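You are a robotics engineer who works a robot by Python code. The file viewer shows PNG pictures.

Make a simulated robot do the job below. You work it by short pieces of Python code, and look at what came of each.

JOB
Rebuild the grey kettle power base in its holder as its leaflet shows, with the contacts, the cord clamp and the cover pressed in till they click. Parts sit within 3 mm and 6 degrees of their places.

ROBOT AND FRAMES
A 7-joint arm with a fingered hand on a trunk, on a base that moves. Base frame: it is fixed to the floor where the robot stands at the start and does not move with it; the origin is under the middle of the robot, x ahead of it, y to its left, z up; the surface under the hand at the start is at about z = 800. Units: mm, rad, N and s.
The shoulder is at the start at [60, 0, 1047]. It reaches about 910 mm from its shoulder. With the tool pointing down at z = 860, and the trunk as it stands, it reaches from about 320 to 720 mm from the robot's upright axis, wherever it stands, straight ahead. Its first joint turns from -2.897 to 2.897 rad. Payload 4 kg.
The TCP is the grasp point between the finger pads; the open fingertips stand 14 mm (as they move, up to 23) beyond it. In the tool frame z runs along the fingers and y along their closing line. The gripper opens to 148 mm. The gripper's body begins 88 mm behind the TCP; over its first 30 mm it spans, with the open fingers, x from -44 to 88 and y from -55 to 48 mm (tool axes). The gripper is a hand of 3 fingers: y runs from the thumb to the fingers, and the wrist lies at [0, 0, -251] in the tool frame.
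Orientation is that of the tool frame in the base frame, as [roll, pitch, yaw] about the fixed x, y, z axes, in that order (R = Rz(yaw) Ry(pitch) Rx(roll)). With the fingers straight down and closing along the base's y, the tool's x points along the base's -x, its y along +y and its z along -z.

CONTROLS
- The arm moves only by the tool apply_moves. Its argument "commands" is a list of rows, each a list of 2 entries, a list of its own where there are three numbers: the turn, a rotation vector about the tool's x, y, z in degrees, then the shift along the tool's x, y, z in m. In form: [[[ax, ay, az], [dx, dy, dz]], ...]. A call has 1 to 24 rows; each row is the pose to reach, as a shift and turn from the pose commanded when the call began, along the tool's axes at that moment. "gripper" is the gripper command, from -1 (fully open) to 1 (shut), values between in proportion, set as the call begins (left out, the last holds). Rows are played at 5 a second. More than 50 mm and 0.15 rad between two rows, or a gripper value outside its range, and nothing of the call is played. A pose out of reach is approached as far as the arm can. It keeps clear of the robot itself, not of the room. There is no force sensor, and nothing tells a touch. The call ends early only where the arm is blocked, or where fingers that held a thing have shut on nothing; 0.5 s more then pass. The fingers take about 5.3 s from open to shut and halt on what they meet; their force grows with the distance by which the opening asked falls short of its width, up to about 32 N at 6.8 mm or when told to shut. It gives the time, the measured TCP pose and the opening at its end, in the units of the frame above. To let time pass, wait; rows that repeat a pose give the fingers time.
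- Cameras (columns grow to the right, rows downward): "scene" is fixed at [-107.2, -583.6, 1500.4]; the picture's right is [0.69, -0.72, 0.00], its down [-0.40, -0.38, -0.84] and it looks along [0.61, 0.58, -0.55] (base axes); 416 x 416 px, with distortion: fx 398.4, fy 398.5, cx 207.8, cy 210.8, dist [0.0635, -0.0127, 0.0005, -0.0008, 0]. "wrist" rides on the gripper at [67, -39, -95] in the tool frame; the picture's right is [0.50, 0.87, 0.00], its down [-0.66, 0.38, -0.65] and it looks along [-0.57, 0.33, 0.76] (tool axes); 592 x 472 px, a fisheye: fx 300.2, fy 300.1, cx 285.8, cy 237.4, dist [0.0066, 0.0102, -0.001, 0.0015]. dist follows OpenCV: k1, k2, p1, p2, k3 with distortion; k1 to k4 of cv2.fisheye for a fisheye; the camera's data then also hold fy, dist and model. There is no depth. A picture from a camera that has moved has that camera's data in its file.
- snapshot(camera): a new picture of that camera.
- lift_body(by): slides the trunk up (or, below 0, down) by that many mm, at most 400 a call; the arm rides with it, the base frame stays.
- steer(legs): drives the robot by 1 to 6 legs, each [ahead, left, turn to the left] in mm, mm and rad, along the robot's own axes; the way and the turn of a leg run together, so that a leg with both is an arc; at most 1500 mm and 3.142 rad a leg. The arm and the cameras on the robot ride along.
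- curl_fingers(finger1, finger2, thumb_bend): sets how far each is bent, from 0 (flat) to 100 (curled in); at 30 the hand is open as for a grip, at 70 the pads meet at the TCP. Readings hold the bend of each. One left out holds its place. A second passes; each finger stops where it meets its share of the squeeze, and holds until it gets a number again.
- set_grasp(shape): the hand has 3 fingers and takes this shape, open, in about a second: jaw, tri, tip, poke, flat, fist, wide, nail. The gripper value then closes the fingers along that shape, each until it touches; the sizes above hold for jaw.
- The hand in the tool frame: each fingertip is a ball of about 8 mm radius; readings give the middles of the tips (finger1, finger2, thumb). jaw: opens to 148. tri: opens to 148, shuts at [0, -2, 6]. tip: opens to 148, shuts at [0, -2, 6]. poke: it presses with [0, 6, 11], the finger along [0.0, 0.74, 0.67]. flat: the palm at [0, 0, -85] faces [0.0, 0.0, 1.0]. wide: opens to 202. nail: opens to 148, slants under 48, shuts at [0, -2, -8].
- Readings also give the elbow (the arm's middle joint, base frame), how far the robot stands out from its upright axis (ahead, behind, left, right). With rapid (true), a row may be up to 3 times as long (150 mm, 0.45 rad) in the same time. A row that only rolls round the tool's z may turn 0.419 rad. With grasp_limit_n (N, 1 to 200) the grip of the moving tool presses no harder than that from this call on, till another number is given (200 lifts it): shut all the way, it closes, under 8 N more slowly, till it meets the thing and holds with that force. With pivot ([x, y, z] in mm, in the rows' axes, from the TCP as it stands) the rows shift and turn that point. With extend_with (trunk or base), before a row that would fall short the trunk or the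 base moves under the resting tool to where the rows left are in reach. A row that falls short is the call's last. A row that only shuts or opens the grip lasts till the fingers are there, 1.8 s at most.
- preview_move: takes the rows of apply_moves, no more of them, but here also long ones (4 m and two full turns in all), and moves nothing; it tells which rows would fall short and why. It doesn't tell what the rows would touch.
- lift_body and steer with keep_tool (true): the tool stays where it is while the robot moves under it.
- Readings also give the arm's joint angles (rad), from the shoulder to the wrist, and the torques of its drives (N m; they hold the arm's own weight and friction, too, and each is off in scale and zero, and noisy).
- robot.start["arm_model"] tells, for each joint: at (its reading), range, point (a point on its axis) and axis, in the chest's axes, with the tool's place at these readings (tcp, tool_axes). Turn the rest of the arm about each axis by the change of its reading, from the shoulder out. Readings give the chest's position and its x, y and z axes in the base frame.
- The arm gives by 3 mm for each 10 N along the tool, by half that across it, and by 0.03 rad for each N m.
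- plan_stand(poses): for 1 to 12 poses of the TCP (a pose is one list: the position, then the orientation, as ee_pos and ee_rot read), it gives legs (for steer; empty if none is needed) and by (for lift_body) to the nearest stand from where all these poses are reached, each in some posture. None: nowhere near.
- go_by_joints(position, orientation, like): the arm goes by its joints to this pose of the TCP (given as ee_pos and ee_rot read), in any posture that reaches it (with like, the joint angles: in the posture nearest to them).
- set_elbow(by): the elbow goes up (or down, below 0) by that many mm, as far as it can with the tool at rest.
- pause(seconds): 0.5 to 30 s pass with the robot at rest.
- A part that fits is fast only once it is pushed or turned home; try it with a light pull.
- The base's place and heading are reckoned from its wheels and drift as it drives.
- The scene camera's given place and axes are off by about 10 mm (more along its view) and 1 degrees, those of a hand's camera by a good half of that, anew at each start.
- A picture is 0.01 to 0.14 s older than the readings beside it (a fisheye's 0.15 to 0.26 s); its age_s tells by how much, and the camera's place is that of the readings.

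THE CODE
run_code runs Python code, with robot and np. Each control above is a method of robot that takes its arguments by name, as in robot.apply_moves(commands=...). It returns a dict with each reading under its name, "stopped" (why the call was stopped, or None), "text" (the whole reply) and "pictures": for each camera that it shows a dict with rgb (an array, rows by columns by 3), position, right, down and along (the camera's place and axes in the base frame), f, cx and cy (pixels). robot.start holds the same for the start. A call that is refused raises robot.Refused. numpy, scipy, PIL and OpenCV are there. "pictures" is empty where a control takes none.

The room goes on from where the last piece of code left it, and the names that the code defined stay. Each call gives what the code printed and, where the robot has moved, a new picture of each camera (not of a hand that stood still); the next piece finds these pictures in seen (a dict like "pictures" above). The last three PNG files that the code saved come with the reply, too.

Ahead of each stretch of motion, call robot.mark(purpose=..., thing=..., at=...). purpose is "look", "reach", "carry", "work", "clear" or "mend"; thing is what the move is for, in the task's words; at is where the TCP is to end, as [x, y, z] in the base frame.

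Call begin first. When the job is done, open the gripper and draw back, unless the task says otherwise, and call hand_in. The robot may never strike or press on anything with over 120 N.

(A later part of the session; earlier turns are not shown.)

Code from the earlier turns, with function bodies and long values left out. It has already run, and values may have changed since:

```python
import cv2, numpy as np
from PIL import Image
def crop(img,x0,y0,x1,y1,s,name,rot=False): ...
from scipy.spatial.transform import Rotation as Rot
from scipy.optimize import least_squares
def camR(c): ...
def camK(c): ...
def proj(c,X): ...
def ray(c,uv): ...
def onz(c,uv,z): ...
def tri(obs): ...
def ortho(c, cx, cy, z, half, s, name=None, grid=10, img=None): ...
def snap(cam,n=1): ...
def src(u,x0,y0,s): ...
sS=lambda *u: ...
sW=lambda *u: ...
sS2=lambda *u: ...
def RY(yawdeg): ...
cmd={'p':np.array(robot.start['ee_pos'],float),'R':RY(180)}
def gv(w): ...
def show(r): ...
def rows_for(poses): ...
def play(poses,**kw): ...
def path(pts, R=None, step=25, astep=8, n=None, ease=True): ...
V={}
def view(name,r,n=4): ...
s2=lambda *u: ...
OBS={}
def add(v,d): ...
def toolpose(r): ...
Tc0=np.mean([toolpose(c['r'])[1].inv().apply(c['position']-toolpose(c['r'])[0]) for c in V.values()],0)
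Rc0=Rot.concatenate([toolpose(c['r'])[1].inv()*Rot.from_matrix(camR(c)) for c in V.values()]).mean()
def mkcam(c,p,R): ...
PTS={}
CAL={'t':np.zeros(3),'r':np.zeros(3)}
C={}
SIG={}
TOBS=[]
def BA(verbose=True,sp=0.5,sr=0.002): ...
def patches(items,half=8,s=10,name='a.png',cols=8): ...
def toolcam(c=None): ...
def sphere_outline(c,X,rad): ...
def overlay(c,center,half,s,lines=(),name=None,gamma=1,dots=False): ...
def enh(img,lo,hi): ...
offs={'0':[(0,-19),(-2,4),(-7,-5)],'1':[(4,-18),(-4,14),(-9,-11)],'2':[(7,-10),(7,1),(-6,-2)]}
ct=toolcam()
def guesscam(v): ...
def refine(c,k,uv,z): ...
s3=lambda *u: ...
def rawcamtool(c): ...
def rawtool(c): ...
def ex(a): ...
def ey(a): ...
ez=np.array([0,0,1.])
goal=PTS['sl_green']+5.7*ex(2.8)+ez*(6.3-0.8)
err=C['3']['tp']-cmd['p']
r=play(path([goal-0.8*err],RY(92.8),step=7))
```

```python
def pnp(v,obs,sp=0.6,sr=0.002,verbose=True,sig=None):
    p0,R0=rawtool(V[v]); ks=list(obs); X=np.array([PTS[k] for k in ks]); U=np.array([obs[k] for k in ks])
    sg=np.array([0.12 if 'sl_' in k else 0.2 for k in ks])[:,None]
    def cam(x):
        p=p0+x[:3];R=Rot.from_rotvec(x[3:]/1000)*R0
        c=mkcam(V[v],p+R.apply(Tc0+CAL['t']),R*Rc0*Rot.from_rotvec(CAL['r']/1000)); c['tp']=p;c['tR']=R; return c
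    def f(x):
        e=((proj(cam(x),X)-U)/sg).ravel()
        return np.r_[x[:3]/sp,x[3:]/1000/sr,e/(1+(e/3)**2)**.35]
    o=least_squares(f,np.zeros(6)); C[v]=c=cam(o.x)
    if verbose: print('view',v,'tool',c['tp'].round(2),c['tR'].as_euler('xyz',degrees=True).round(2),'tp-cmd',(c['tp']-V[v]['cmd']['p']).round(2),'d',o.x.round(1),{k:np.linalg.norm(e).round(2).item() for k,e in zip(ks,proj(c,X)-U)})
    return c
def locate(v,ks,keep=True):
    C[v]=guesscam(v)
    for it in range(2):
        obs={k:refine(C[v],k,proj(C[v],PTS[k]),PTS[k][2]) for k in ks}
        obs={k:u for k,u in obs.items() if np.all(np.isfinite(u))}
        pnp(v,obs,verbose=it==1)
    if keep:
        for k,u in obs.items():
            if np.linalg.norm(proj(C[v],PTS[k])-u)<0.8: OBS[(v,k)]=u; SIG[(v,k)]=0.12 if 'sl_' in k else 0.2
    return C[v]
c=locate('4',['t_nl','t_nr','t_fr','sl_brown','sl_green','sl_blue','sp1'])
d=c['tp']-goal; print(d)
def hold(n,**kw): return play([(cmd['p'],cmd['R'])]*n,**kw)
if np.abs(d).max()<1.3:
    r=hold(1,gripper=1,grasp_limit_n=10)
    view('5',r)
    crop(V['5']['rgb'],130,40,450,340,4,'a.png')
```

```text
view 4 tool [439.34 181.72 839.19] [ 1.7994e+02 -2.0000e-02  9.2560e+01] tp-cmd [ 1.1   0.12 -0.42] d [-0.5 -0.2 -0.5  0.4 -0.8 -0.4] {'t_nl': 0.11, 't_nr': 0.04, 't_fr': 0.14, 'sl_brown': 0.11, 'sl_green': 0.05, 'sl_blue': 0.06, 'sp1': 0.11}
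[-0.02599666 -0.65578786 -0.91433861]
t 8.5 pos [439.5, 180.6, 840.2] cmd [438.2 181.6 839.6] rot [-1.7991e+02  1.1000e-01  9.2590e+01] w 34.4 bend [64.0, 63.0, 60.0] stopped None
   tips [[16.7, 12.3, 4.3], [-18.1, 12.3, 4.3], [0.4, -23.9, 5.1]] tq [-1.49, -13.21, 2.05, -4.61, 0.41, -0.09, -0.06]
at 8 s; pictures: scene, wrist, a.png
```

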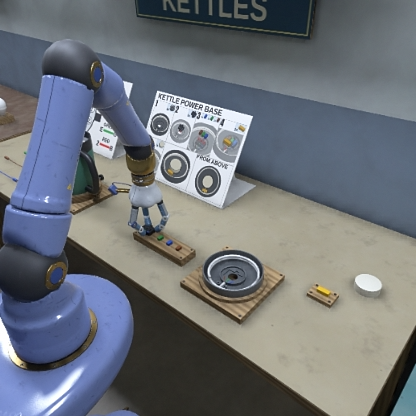

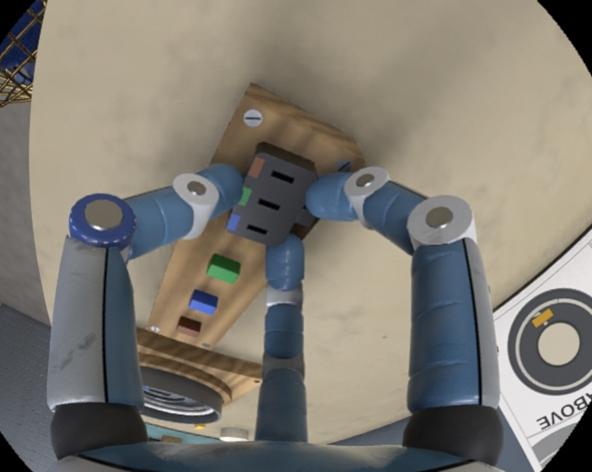

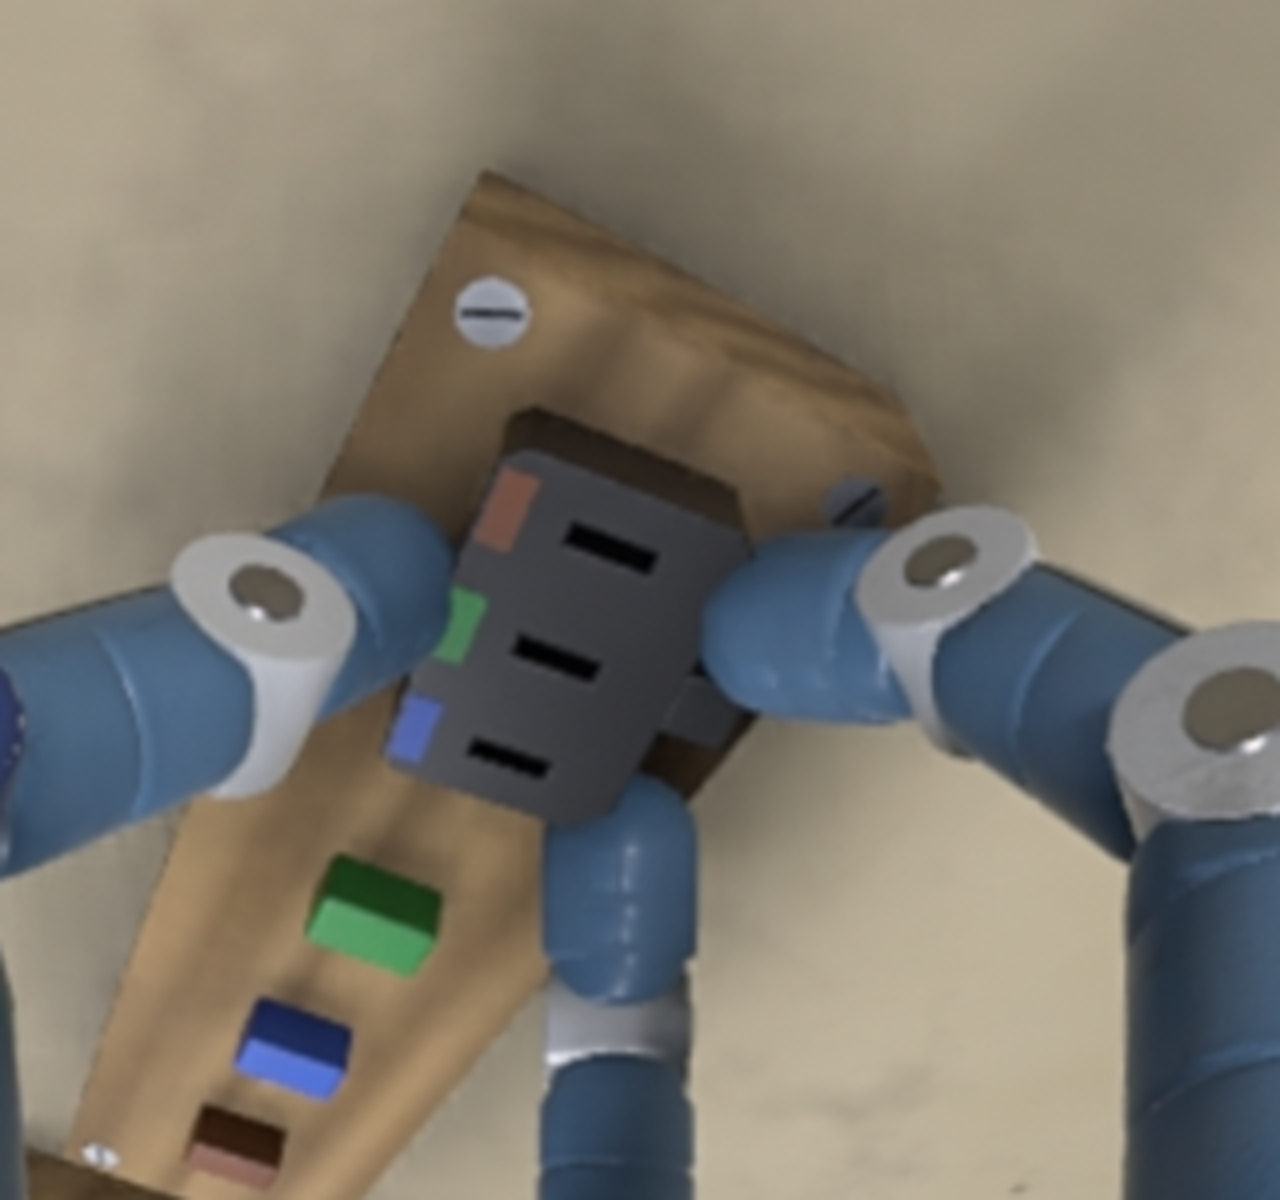

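```python
def seg(a,b,step=0.8,m=0.7):
    a=np.array(a,float);b=np.array(b,float);L=np.linalg.norm(b-a);d=(b-a)/L
    t=np.linspace(m,L-m,max(2,int((L-2*m)/step)+1)); return np.c_[a+t[:,None]*d,np.tile(d,(len(t),1))]
def rect(cx,cy,lx,ly,z,**k):
    q=[(cx-lx/2,cy-ly/2,z),(cx+lx/2,cy-ly/2,z),(cx+lx/2,cy+ly/2,z),(cx-lx/2,cy+ly/2,z)]
    return np.vstack([seg(q[i],q[(i+1)%4],**k) for i in range(4)])
def circ(cx,cy,r,z,a0=0,a1=360,step=1.0):
    t=np.radians(np.linspace(a0,a1,max(4,int(np.radians(a1-a0)*r/step)),endpoint=False))
    return np.c_[cx+r*np.cos(t),cy+r*np.sin(t),z+0*t,-np.sin(t),np.cos(t),0*t]
def xf(E,p,R): return np.c_[R.apply(E[:,:3])+p,R.apply(E[:,3:])]
def findedges(c,E,rng=2.5,thr=6,pol=0):
    u=proj(c,E[:,:3]); t=proj(c,E[:,:3]+0.1*E[:,3:])-u; t/=np.linalg.norm(t,axis=1,keepdims=True); n=np.c_[-t[:,1],t[:,0]]
    s=np.arange(-rng-0.5,rng+0.51,0.125)
    img=c['rgb'].astype(np.float32); pr=0
    for o in(-0.7,0,0.7):
        q=(u[:,None]+s[None,:,None]*n[:,None]+o*t[:,None]).astype(np.float32)
        pr=pr+cv2.remap(img,q[...,0],q[...,1],cv2.INTER_CUBIC)/3
    dd=pr[:,8:]-pr[:,:-8]; g=np.linalg.norm(dd,axis=2); ss=s[4:-4]
    if pol: g=g*(np.sign(dd.sum(2))==pol)
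    i=(g*np.exp(-0.25*(ss/rng)**2)).argmax(1); m=g[np.arange(len(g)),i]
    w=np.clip(g-0.6*m[:,None],0,None)*(abs(ss[None]-ss[i][:,None])<1.2); off=(w*ss).sum(1)/(w.sum(1)+1e-9)
    ok=(m>thr)&(i>0)&(i<len(ss)-1)
    return u+off[:,None]*n,n,ok
def fingermask(c,X,which=(0,2),rad=9.0):
    # True where not hidden by a near fingertip
    vis=np.ones(len(X),bool)
    for j in which:
        t=np.array(c['r']['fingertips'][j]); rd=np.r_[t[:2]/np.linalg.norm(t[:2]),0]
        for s in (0,6,12,20,30):
            T=c['tp']+c['tR'].apply(t+s*(0.55*rd+[0,0,-0.83]))
            d=X-c['position']; L=np.linalg.norm(d,axis=1); d=d/L[:,None]; a=d@(T-c['position'])
            dist=np.linalg.norm(T-c['position']-a[:,None]*d,axis=1)
            vis&=~((dist<rad)&(a-rad<L))
    return vis
def fitpose(cs,Efun,p,R,prior=(3,3,3,.1,.1,.1),rngs=(4,2.5,1.5,1.2),mask=True,verbose=True,thr=8,p_init=None,R_init=None):
    if isinstance(cs,dict): cs=[cs]
    p=np.array(p,float); x=np.zeros(6)
    if p_init is not None: x[:3]=p_init-p
    if R_init is not None: x[3:]=(R_init*R.inv()).as_rotvec()
    pose=lambda x:(p+x[:3],Rot.from_rotvec(x[3:])*R)
    for rng in rngs:
        data=[]
        for c in cs:
            E=Efun(c,*pose(x)) if callable(Efun) else Efun
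            W=xf(E,*pose(x)); q,n,ok=findedges(c,W,rng,thr)
            if mask and 'tp' in c: ok&=fingermask(c,W[:,:3])
            data.append((c,E[ok],q[ok],n[ok]))
        def f(x):
            e=np.concatenate([((proj(c,xf(E,*pose(x))[:,:3])-q)*n).sum(1) for c,E,q,n in data if len(E)])/0.35
            return np.r_[e/(1+(e/(1.2*rng))**2)**.4,x/np.array(prior)]
        o=least_squares(f,x); x=o.x
    sd=np.sqrt(np.diag(np.linalg.inv(o.jac.T@o.jac)))
    P,Q=pose(x)
    if verbose: print('fit',P.round(2),Q.as_euler('xyz',degrees=True).round(2),'sd',sd[:3].round(2),np.degrees(sd[3:]).round(2),'n',len(o.fun)-6,'rms',(0.35*np.sqrt(np.mean(o.fun[:-6]**2))).round(2))
    return P,Q
Rz=lambda a:Rot.from_euler('z',a,degrees=True)
BLK=np.vstack([rect(0,y,8.7,2.45,0) for y in(-13.43,0,13.43)]+[rect(-10.3,y,3.95,8.35,0) for y in(-13.43,0,13.43)]+
  [seg((-10,19.7,0),(10,19.7,0)),seg((-10,-19.7,0),(10,-19.7,0)),seg((12.7,4.5,0),(12.7,17,0)),seg((12.7,-4.5,0),(12.7,-17,0)),seg((13.5,-3.7,0),(19.5,-3.7,0)),seg((13.5,3.7,0),(19.5,3.7,0)),seg((19.8,-3.5,0),(19.8,3.5,0)),seg((-10,19.7,-12),(10,19.7,-12))])
for v in '234': pb,Rb=fitpose(C[v],BLK,PTS['sl_green'],Rz(2.8))
c=locate('5',['t_nl','t_nr','t_fr','sp1'])
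pb5,Rb5=fitpose(c,BLK,onz(c,s3(556,658),835.5),Rz(7),rngs=(6,4,2.5,1.5,1.2))
def inhand(c,p,R): return c['tR'].inv().apply(p-c['tp']),c['tR'].inv()*R
print(inhand(c,pb5,Rb5)[0])
def tipsW(c): return [c['tp']+c['tR'].apply(t) for t in c['r']['fingertips']]
overlay(c,pb5,80,7,[(xf(BLK,pb5,Rb5)[:,:3],(255,255,0))]+[(sphere_outline(c,t,8),(255,0,0)) for t in tipsW(c)],'a.png',dots=True);
```

```text
fit [433.38 182.18 835.4 ] [ 0.04 -1.07  2.76] sd [0.07 0.06 0.26] [0.27 0.52 0.12] n 252 rms 0.16
fit [433.59 182.08 834.72] [-0.8  -0.69  2.85] sd [0.05 0.09 0.19] [0.2  0.33 0.11] n 269 rms 0.26
fit [433.56 181.92 834.44] [-1.01  0.31  2.67] sd [0.04 0.09 0.15] [0.16 0.24 0.09] n 262 rms 0.26
view 5 tool [439.74 181.08 839.  ] [ 1.7998e+02 -3.0000e-02  9.2570e+01] tp-cmd [ 1.51 -0.51 -0.61] d [ 0.1  0.4 -1.1  1.9 -1.8 -0.2] {'t_nl': 0.04, 't_nr': 0.12, 't_fr': 0.12, 'sp1': 0.16}
fit [433.18 183.28 835.51] [-3.61 -1.42  8.84] sd [0.04 0.07 0.12] [0.15 0.28 0.11] n 233 rms 0.26
[ 2.48685956 -6.45324451  3.49038385]
at 8 s; pictures: a.png
```

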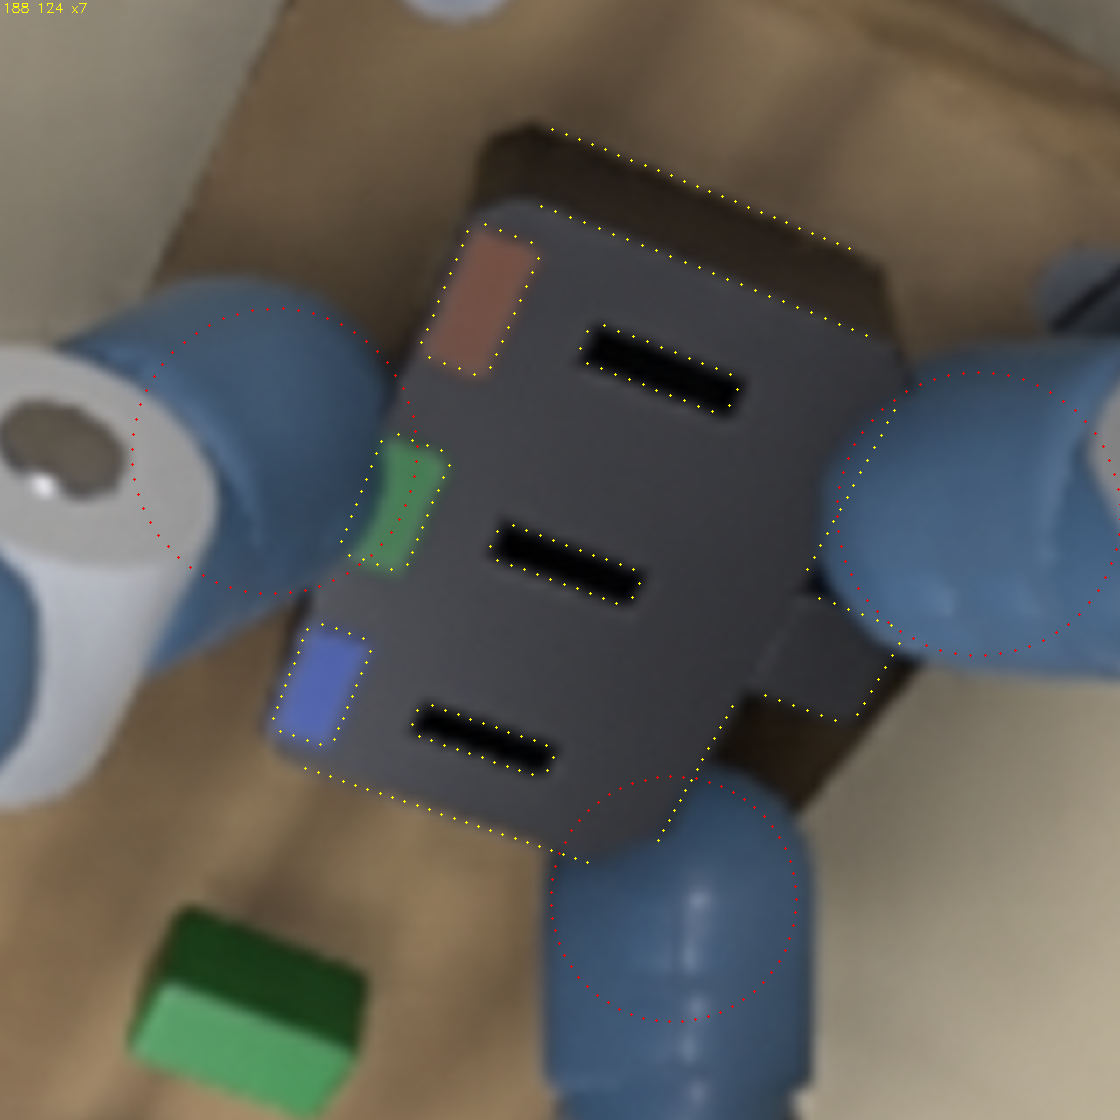

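```python
robot.mark(purpose='carry',thing='coupler block',at=[463,-116,838])
p=cmd['p'].copy()
r=play([(p+ez*h,cmd['R']) for h in (3,8,15,25,36)])
view('6',r)
c=locate('6',['t_nl','t_nr','t_fr','t_fl','sp1'])
hb,hR=inhand(C['5'],pb5,Rb5)
pb,Rb=fitpose(c,BLK,c['tp']+c['tR'].apply(hb),c['tR']*hR,rngs=(6,4,2.5,1.5,1.2))
print(inhand(c,pb,Rb)[0])
overlay(c,pb,80,7,[(xf(BLK,pb,Rb)[:,:3],(255,255,0))],'a.png',dots=True)
S=snap('scene',4); crop(S['rgb'],115,185,195,255,12,'b.png')
```

```text
t 10.0 pos [439.2, 179.1, 874.6] cmd [438.2 181.6 875.6] rot [179.97   0.    92.7 ] w 32.4 bend [63.0, 63.0, 61.0] stopped None
   tips [[17.5, 10.7, 4.6], [-17.8, 11.0, 4.5], [0.3, -24.9, 6.1]] tq [-0.82, -12.9, 0.88, -4.67, 0.04, 0.07, 0.0]
view 6 tool [439.57 180.39 873.9 ] [ 1.7983e+02 -1.1000e-01  9.2610e+01] tp-cmd [ 1.34 -1.21 -1.72] d [ 0.4  1.  -0.9  2.1 -2.2 -1. ] {'t_nl': 0.04, 't_nr': 0.21, 't_fr': 0.14, 't_fl': 0.01, 'sp1': 0.17}
fit [431.83 183.84 870.14] [-3.88 -1.65  8.77] sd [0.04 0.07 0.13] [0.15 0.3  0.13] n 231 rms 0.26
[ 3.79517113 -7.58806264  3.73706381]
at 10 s; pictures: scene, wrist, a.png, b.png
```

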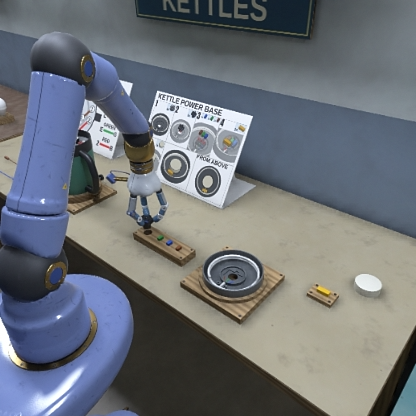

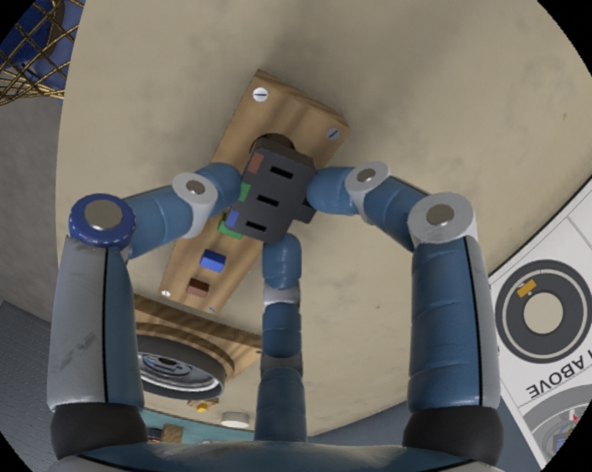

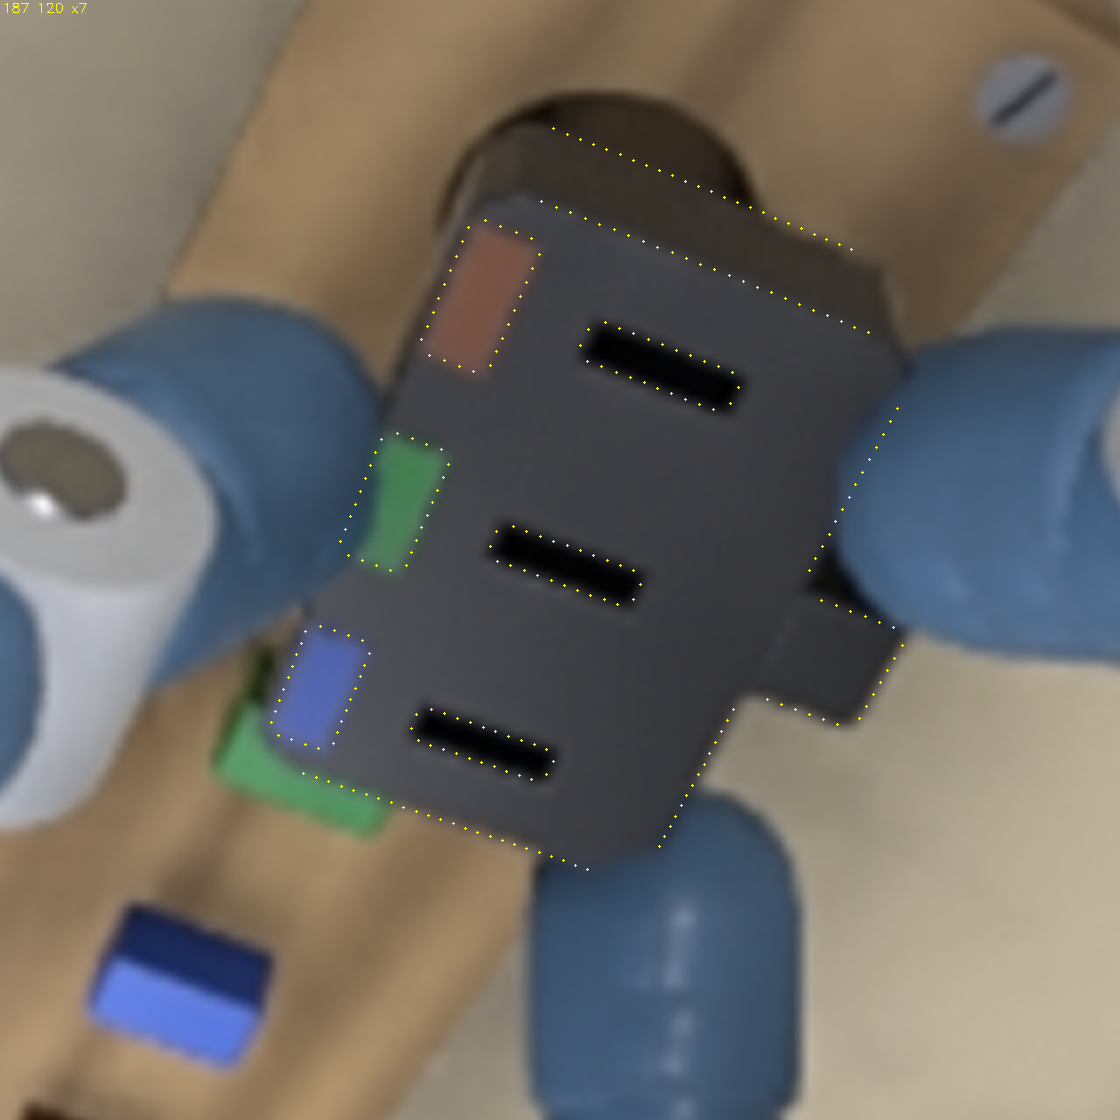

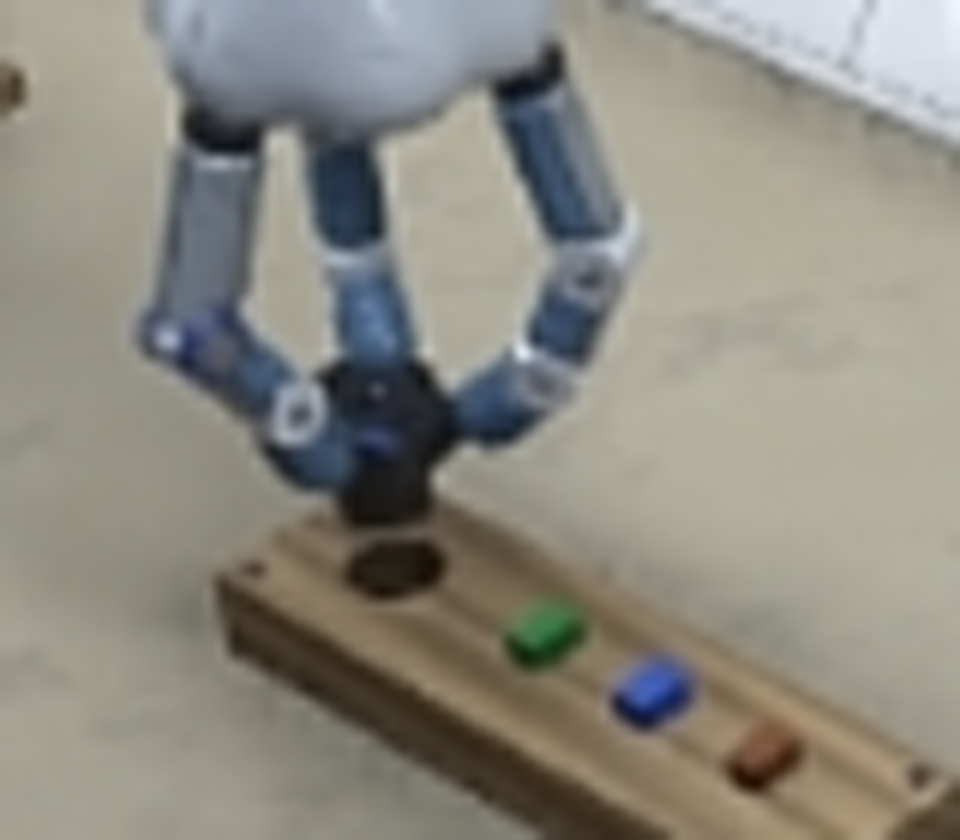

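```python
bias=Rot.from_euler('xyz',[-0.9,0,0],degrees=True)
hb,hR=inhand(C['6'],pb,bias.inv()*Rb)
def toolfor(p,R,hb,hR):
    Rt=R*hR.inv(); return np.asarray(p)-Rt.apply(hb),Rt
seat=np.array([457.6,-114.7,832.])
pt,Rt=toolfor(seat+ez*58,Rz(2.8),hb,hR); print(pt,Rt.as_euler('xyz',degrees=True))
r=play(path([[440,170,915],[460,-100,920],pt],Rt,step=22))
view('7',r)
c=guesscam('7')
for k in PTS:
    if k[:2] in('h_','c_','bo','sp'): print(k,proj(c,PTS[k]).round(1))
crop(V['7']['rgb'],130,0,450,300,4,'a.png')
```

```text
[ 465.06513906 -119.10797901  893.28467416] [-178.07704713   -2.88840705   86.66120154]
t 13.4 pos [464.8, -120.0, 893.7] cmd [ 465.1 -119.1  893.3] rot [-178.25   -2.75   86.8 ] w 32.0 bend [61.0, 64.0, 62.0] stopped None
   tips [[22.2, 11.2, 4.7], [-16.6, 10.8, 4.7], [0.3, -21.5, 4.0]] tq [-0.46, -12.64, 0.47, -5.08, 0.0, 0.21, -0.02]
boss_l [209.  101.1]
boss_r [198.1 130.1]
c_fl [314.7 326.3]
c_nl [288.7 319.9]
h_fl [458.3  83.9]
h_fr [330.  271.3]
h_nl [191.1 -46.3]
h_nr [126.1 201.5]
sp1 [576.2  28.5]
sp2 [166.  257.5]
at 13 s; pictures: scene, wrist, a.png
```

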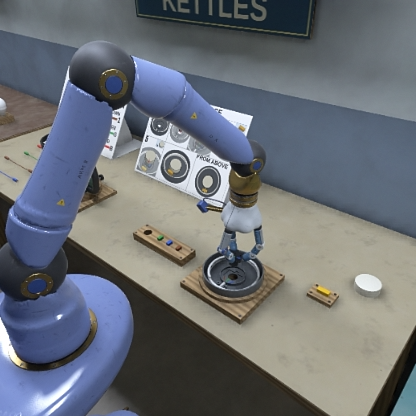

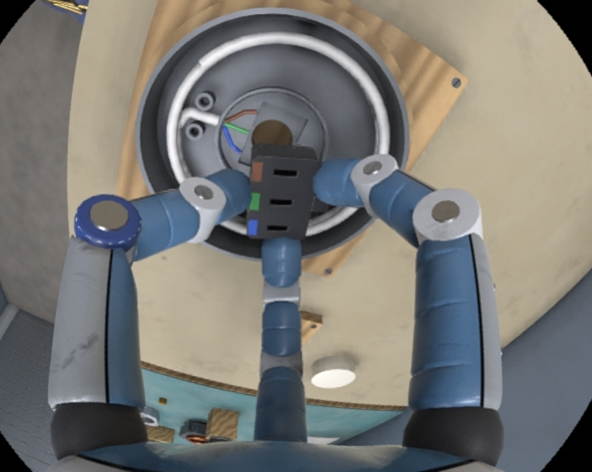

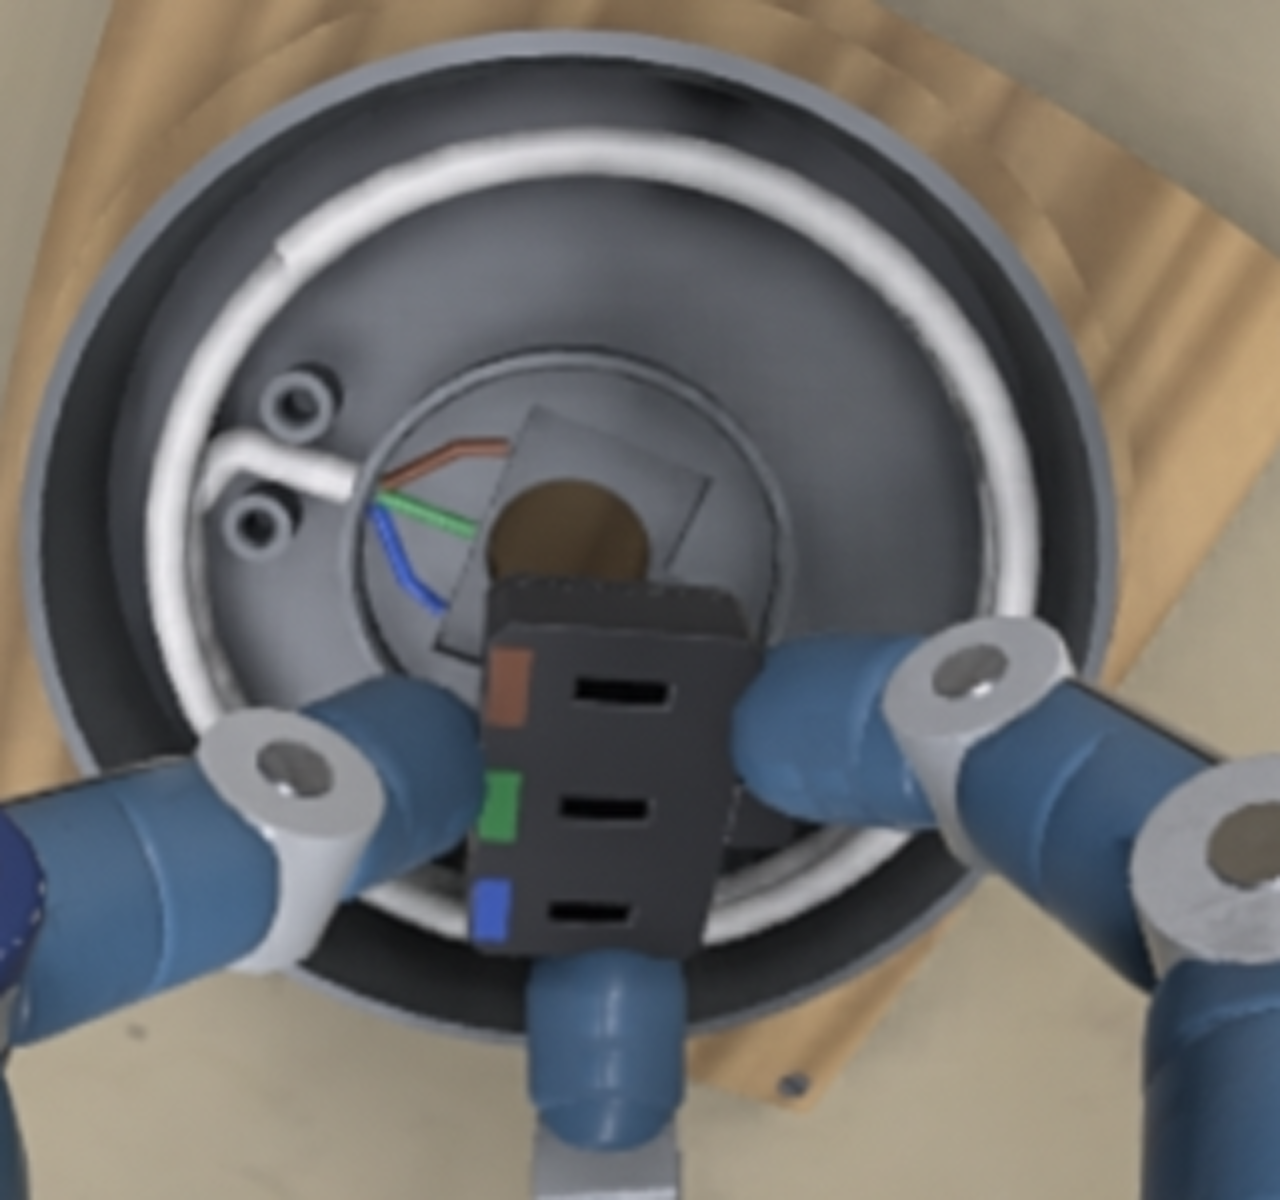

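```python
s7=lambda *u: src(u,130,0,4)
o7={'boss_l':s7(298,404),'boss_r':s7(258,524),'h_fr':s7(792,1084),'h_fl':np.array([456.3,82.5]),'sp2':s7(137,1031),'c_fl':np.array([314,325.5])}
C['7']=guesscam('7')
for k in ['h_fr','h_fl','sp2','c_fl']: o7[k]=refine(C['7'],k,o7[k],PTS[k][2])
add('7',o7); pnp('7',o7)
BA(sp=0.6,sr=0.0015)
c=C['7']
pb,Rb=fitpose(c,BLK,onz(c,s7(604,807),890),Rz(20),rngs=(6,4,2.5,1.5,1.2))
print(inhand(c,pb,Rb)[0])
overlay(c,pb,80,6,[(xf(BLK,pb,Rb)[:,:3],(255,255,0))],'a.png',dots=True)
ortho(c,450,-115,821,50,11,'b.png',10)
patches([o for o in sorted(OBS,key=lambda a:(a[1],a[0])) if o[1] in o7],name='c.png')
```

```text
view 7 tool [ 466.76 -119.3   893.1 ] [-178.41   -2.73   86.68] tp-cmd [ 1.7  -0.2  -0.18] d [ 1.9  0.5 -0.6 -1.2 -2.9 -2.1] {'boss_l': 0.77, 'boss_r': 0.52, 'h_fr': 0.14, 'h_fl': 0.11, 'sp2': 0.07, 'c_fl': 0.13}
cost 34.5 n 127 cal [ -2.26   4.04   0.09 -10.24  -0.58   6.49] sd [0.39 0.4  0.55 1.41 1.58 1.59]
0 [-0.51  0.01 -0.16 -0.2   0.99 -0.31] tp-cmd [-0.48 -0.03 -0.28] rms 0.12
1 [-0.07 -0.64 -0.47 -1.5   1.03 -1.05] tp-cmd [-0.52 -1.13 -1.8 ] rms 0.18
2 [-0.56  0.01 -0.02 -0.53 -0.17  3.93] tp-cmd [ 0.37 -1.11 -0.38] rms 0.1
3 [ 0.38 -0.09  1.71 -1.49 -0.28 -1.13] tp-cmd [1.39 0.73 1.34] rms 0.08
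4 [-0.48 -0.45  0.16 -0.36  0.36 -0.12] tp-cmd [ 1.08 -0.12  0.22] rms 0.04
5 [ 0.13  0.11 -0.56  0.64 -0.53  0.04] tp-cmd [ 1.5  -0.76 -0.06] rms 0.05
6 [ 0.45  0.74 -0.38  0.82 -0.99 -0.81] tp-cmd [ 1.35 -1.47 -1.2 ] rms 0.07
7 [ 0.67  0.32 -0.27 -0.12 -0.7  -0.91] tp-cmd [ 0.44 -0.33  0.16] rms 0.08
boss_l [ 412.45 -106.71  827.45] [0.51 0.49 0.9 ]
boss_r [ 412.99 -125.69  827.43] [0.53 0.52 0.9 ]
c_fl [ 578.47 -276.37  811.02] [0.91 0.9  1.07]
c_nl [ 548.8  -277.81  811.03] [0.88 0.88 1.07]
h_fl [538.31 -25.65 817.08] [0.46 0.44 0.7 ]
h_fr [ 545.29 -195.82  817.12] [0.68 0.61 0.71]
h_nl [367.89 -32.94 817.14] [0.45 0.45 0.7 ]
h_nr [ 375.51 -202.84  817.12] [0.65 0.62 0.7 ]
hole [ 456.06 -114.6   820.4 ] [0.57 0.56 0.92]
sl_blue [434.38 168.54 835.3 ] [0.39 0.39 0.63]
sl_brown [433.2  195.38 835.31] [0.41 0.4  0.64]
sl_green [433.74 181.98 835.3 ] [0.4  0.4  0.64]
sp1 [611.53  87.82 799.03] [0.5  0.49 0.77]
sp2 [ 415.59 -262.44  799.27] [0.74 0.79 1.  ]
t_fl [453.52 208.7  823.69] [0.43 0.41 0.65]
t_fr [461.2   33.04 823.64] [0.38 0.4  0.64]
t_nl [411.65 206.89 823.69] [0.42 0.41 0.65]
t_nr [419.04  31.36 823.68] [0.38 0.41 0.64]
fit [ 462.45 -111.76  892.91] [ 5.77  6.9  19.79] sd [0.06 0.17 0.3 ] [0.23 0.31 0.11] n 209 rms 0.28
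[ 7.45434442 -3.46298058  1.00518172]
at 13 s; pictures: a.png, b.png, c.png
```

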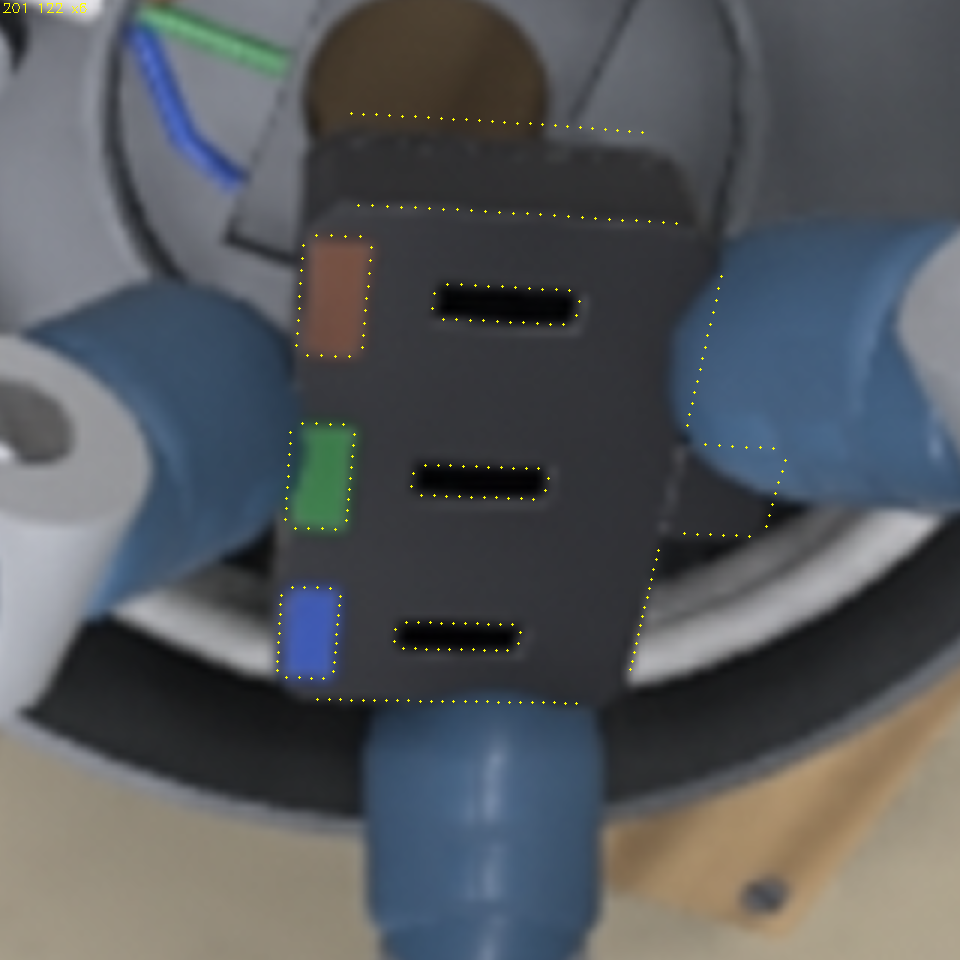

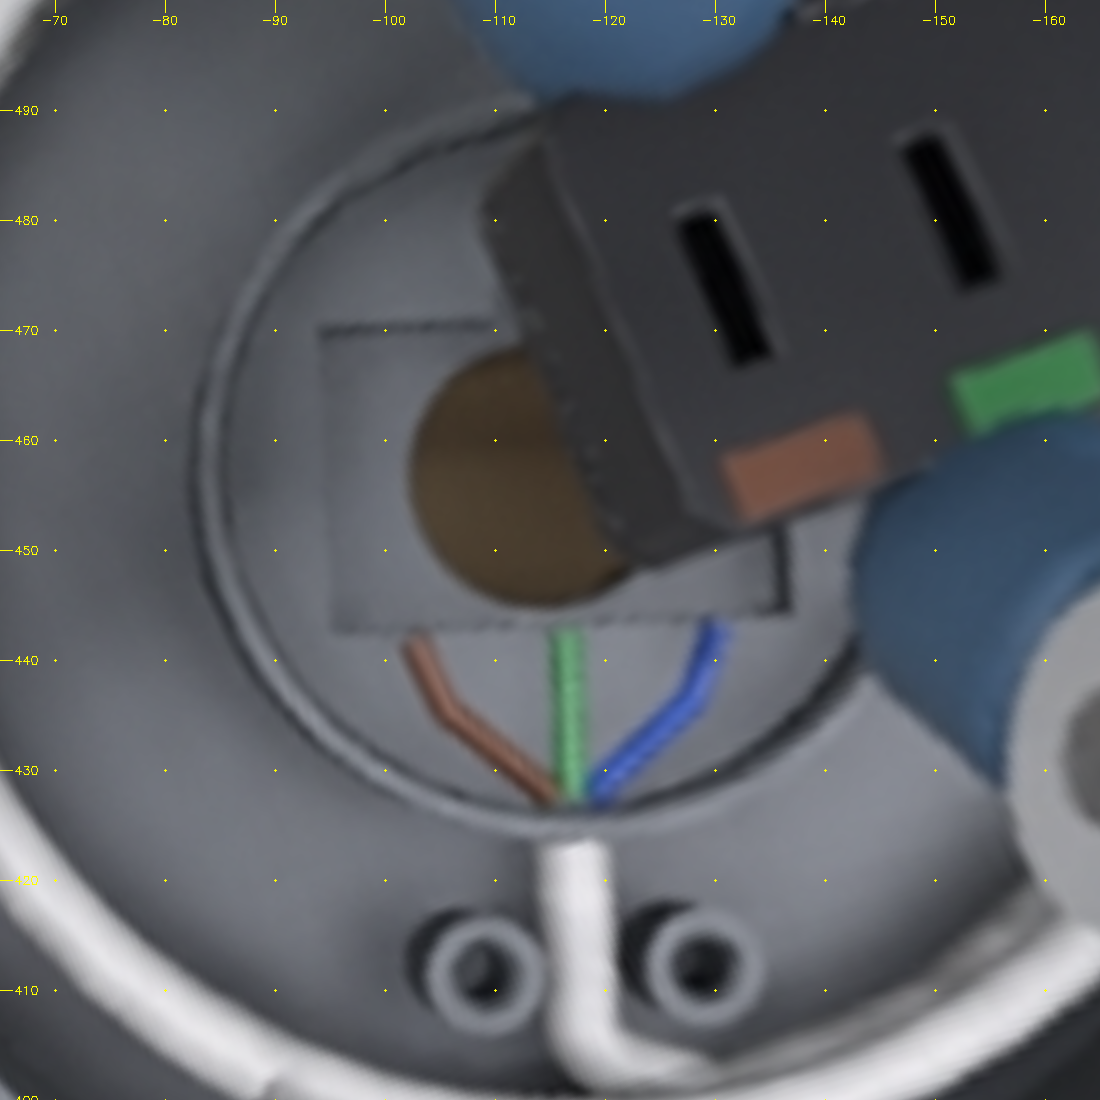

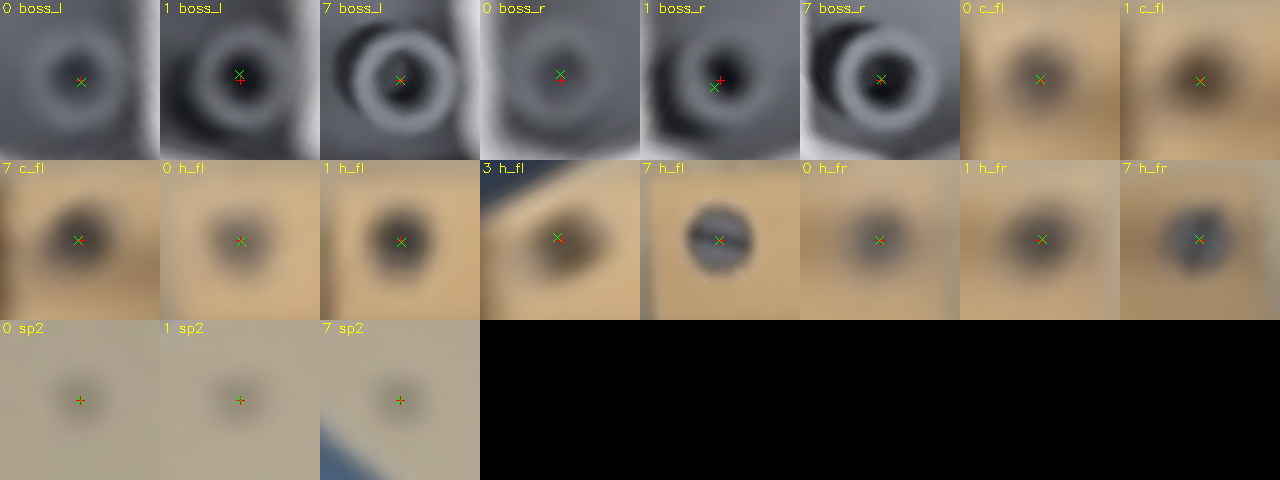

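```python
def fitparams(cs,Efun,x0,prior,rngs=(3,2,1.5,1.2),thr=6,vis=None):
    x0=np.array(x0,float);x=x0.copy()
    for rng in rngs:
        data=[]
        for c in cs:
            W=Efun(x); q,n,ok=findedges(c,W,rng,thr); ok&=fingermask(c,W[:,:3],which=(0,1,2))
            if vis is not None: ok&=vis(c,W[:,:3])
            data.append((c,ok,q[ok],n[ok]))
        def f(x):
            W=Efun(x)
            e=np.concatenate([((proj(c,W[ok,:3])-q)*n).sum(1) for c,ok,q,n in data if ok.any()])/0.35
            return np.r_[e/(1+(e/(1.2*rng))**2)**.4,(x-x0)/np.array(prior)]
        o=least_squares(f,x);x=o.x
    print('params',x.round(2),'rms',(0.35*np.sqrt(np.mean(o.fun[:-len(x)]**2))).round(2),len(o.fun))
    return x
def blkmodel(d,slots=True):
    pitch,px,pl,pw,pz,hy,hx,hh=d
    E=[rect(px,y,pl,pw,pz) for y in(-pitch,0,pitch)]+[seg((-10,hy,0),(10,hy,0),0.4),seg((-10,-hy,0),(10,-hy,0),0.4),seg((hx,4.5,0),(hx,17,0)),seg((hx,-4.5,0),(hx,-17,0)),seg((-10,hy,-hh),(10,hy,-hh),0.3)]
    if slots: E+=[rect(0,y,8.7,2.45,0) for y in(-pitch,0,pitch)]
    return np.vstack(E)
xx=fitparams([C[v] for v in '234'],lambda x:xf(blkmodel(x[4:]),x[:3],Rz(x[3])),list(PTS['sl_green'])+[2.7,13.43,-10.3,3.95,8.35,0.2,19.7,12.7,12],[1]*12)
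BD=xx[4:]; BLK=blkmodel(BD); BLK2=blkmodel(BD,False)
for v in '34': fitpose(C[v],BLK,xx[:3],Rz(2.7)); fitpose(C[v],BLK2,xx[:3],Rz(2.7))
fitpose(C['6'],BLK2,[431.8,183.8,870.5],Rot.from_euler('xyz',[-3,-1.6,8.8],degrees=True))
c=C['7']
fitpose(c,BLK,onz(c,s7(604,807),891),Rot.from_euler('xyz',[-3,4,20],degrees=True),rngs=(6,4,2.5,1.5,1.2))
pb,Rb=fitpose(c,BLK2,onz(c,s7(604,807),891),Rot.from_euler('xyz',[-3,4,20],degrees=True),rngs=(6,4,2.5,1.5,1.2))
print(inhand(c,pb,Rb)[0])
overlay(c,pb,70,8,[(xf(BLK,pb,Rb)[:,:3],(255,255,0)),(xf(rect(0,0,25.4,39.4,-12),pb,Rb)[:,:3],(255,0,0)),(xf(rect(0,0,25.4,39.4,0),pb,Rb)[:,:3],(0,255,0))],'a.png',dots=True,gamma=0.6);
```

```text
params [ 4.3370e+02  1.8197e+02  8.3533e+02  2.3900e+00  1.3430e+01 -1.0560e+01
  3.8400e+00  8.2000e+00  5.3000e-01  1.9860e+01  1.2900e+01  1.0810e+01] rms 0.15 981
fit [433.76 181.91 835.19] [-0.06 -0.02  2.38] sd [0.03 0.05 0.12] [0.12 0.27 0.09] n 335 rms 0.13
fit [433.76 181.91 835.2 ] [-0.08 -0.07  2.38] sd [0.03 0.05 0.13] [0.13 0.28 0.1 ] n 263 rms 0.13
fit [433.62 182.05 835.46] [-0.05  0.68  2.18] sd [0.03 0.05 0.09] [0.1  0.2  0.08] n 335 rms 0.15
fit [433.61 182.05 835.47] [-0.08  0.72  2.15] sd [0.03 0.05 0.1 ] [0.11 0.2  0.09] n 263 rms 0.16
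fit [432.01 183.87 870.98] [-2.86 -1.53  8.22] sd [0.03 0.06 0.11] [0.14 0.27 0.11] n 219 rms 0.19
fit [ 463.16 -113.22  890.09] [ 3.79  6.16 19.49] sd [0.03 0.07 0.13] [0.15 0.22 0.1 ] n 276 rms 0.25
fit [ 463.22 -113.36  889.68] [ 3.66  6.35 19.63] sd [0.03 0.08 0.16] [0.17 0.24 0.11] n 204 rms 0.26
[ 5.74984286 -2.50655929  4.12540431]
at 13 s; pictures: a.png
```

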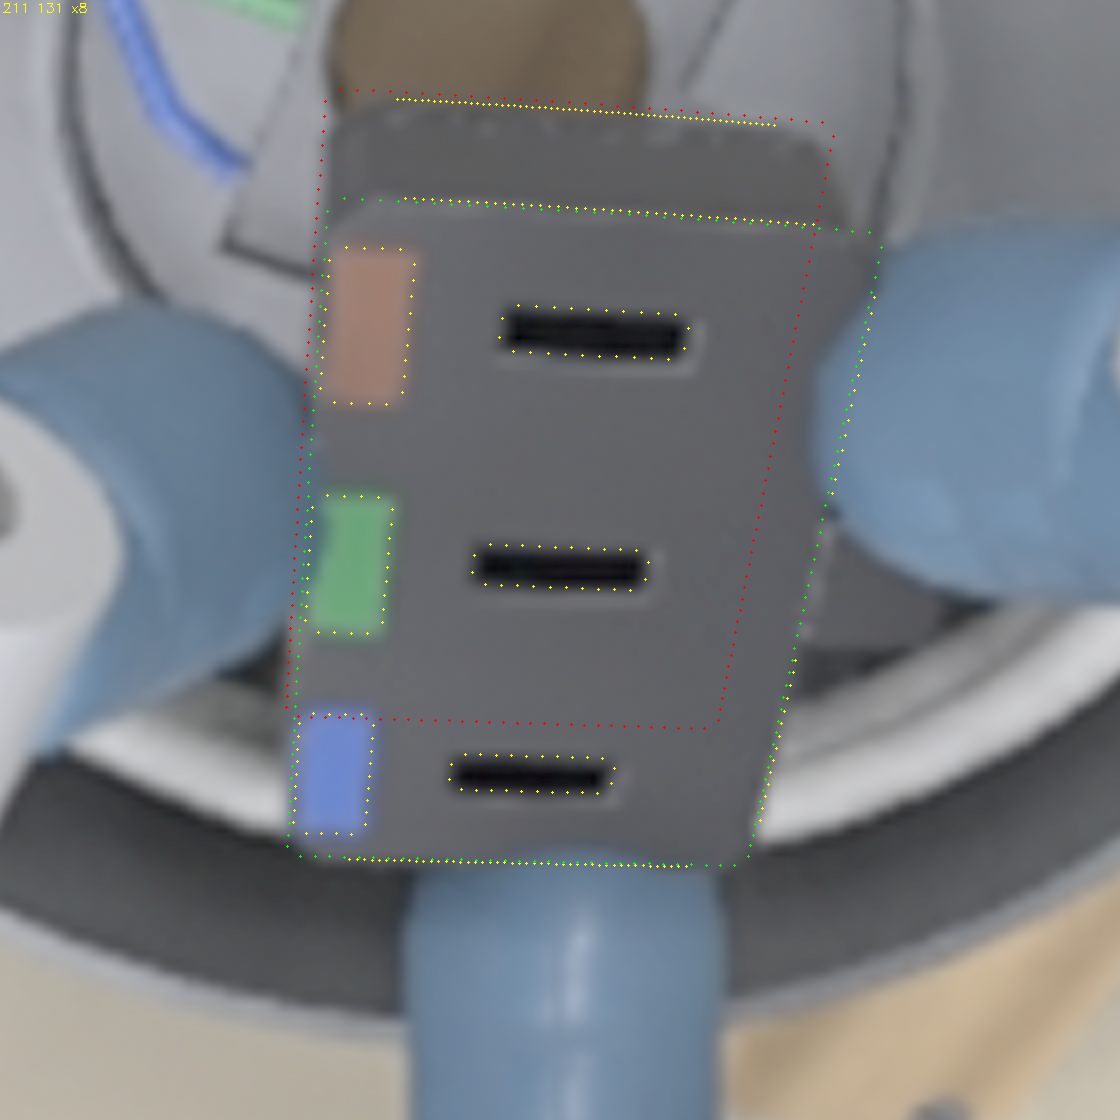

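```python
for v in '017': pass
Image.fromarray(np.vstack([np.hstack([ortho(C[v],456.5,-114.5,z,80,3,None,20) for v in '017']) for z in (842,848)])).save('a.png')
```

```text
at 13 s; pictures: a.png
```

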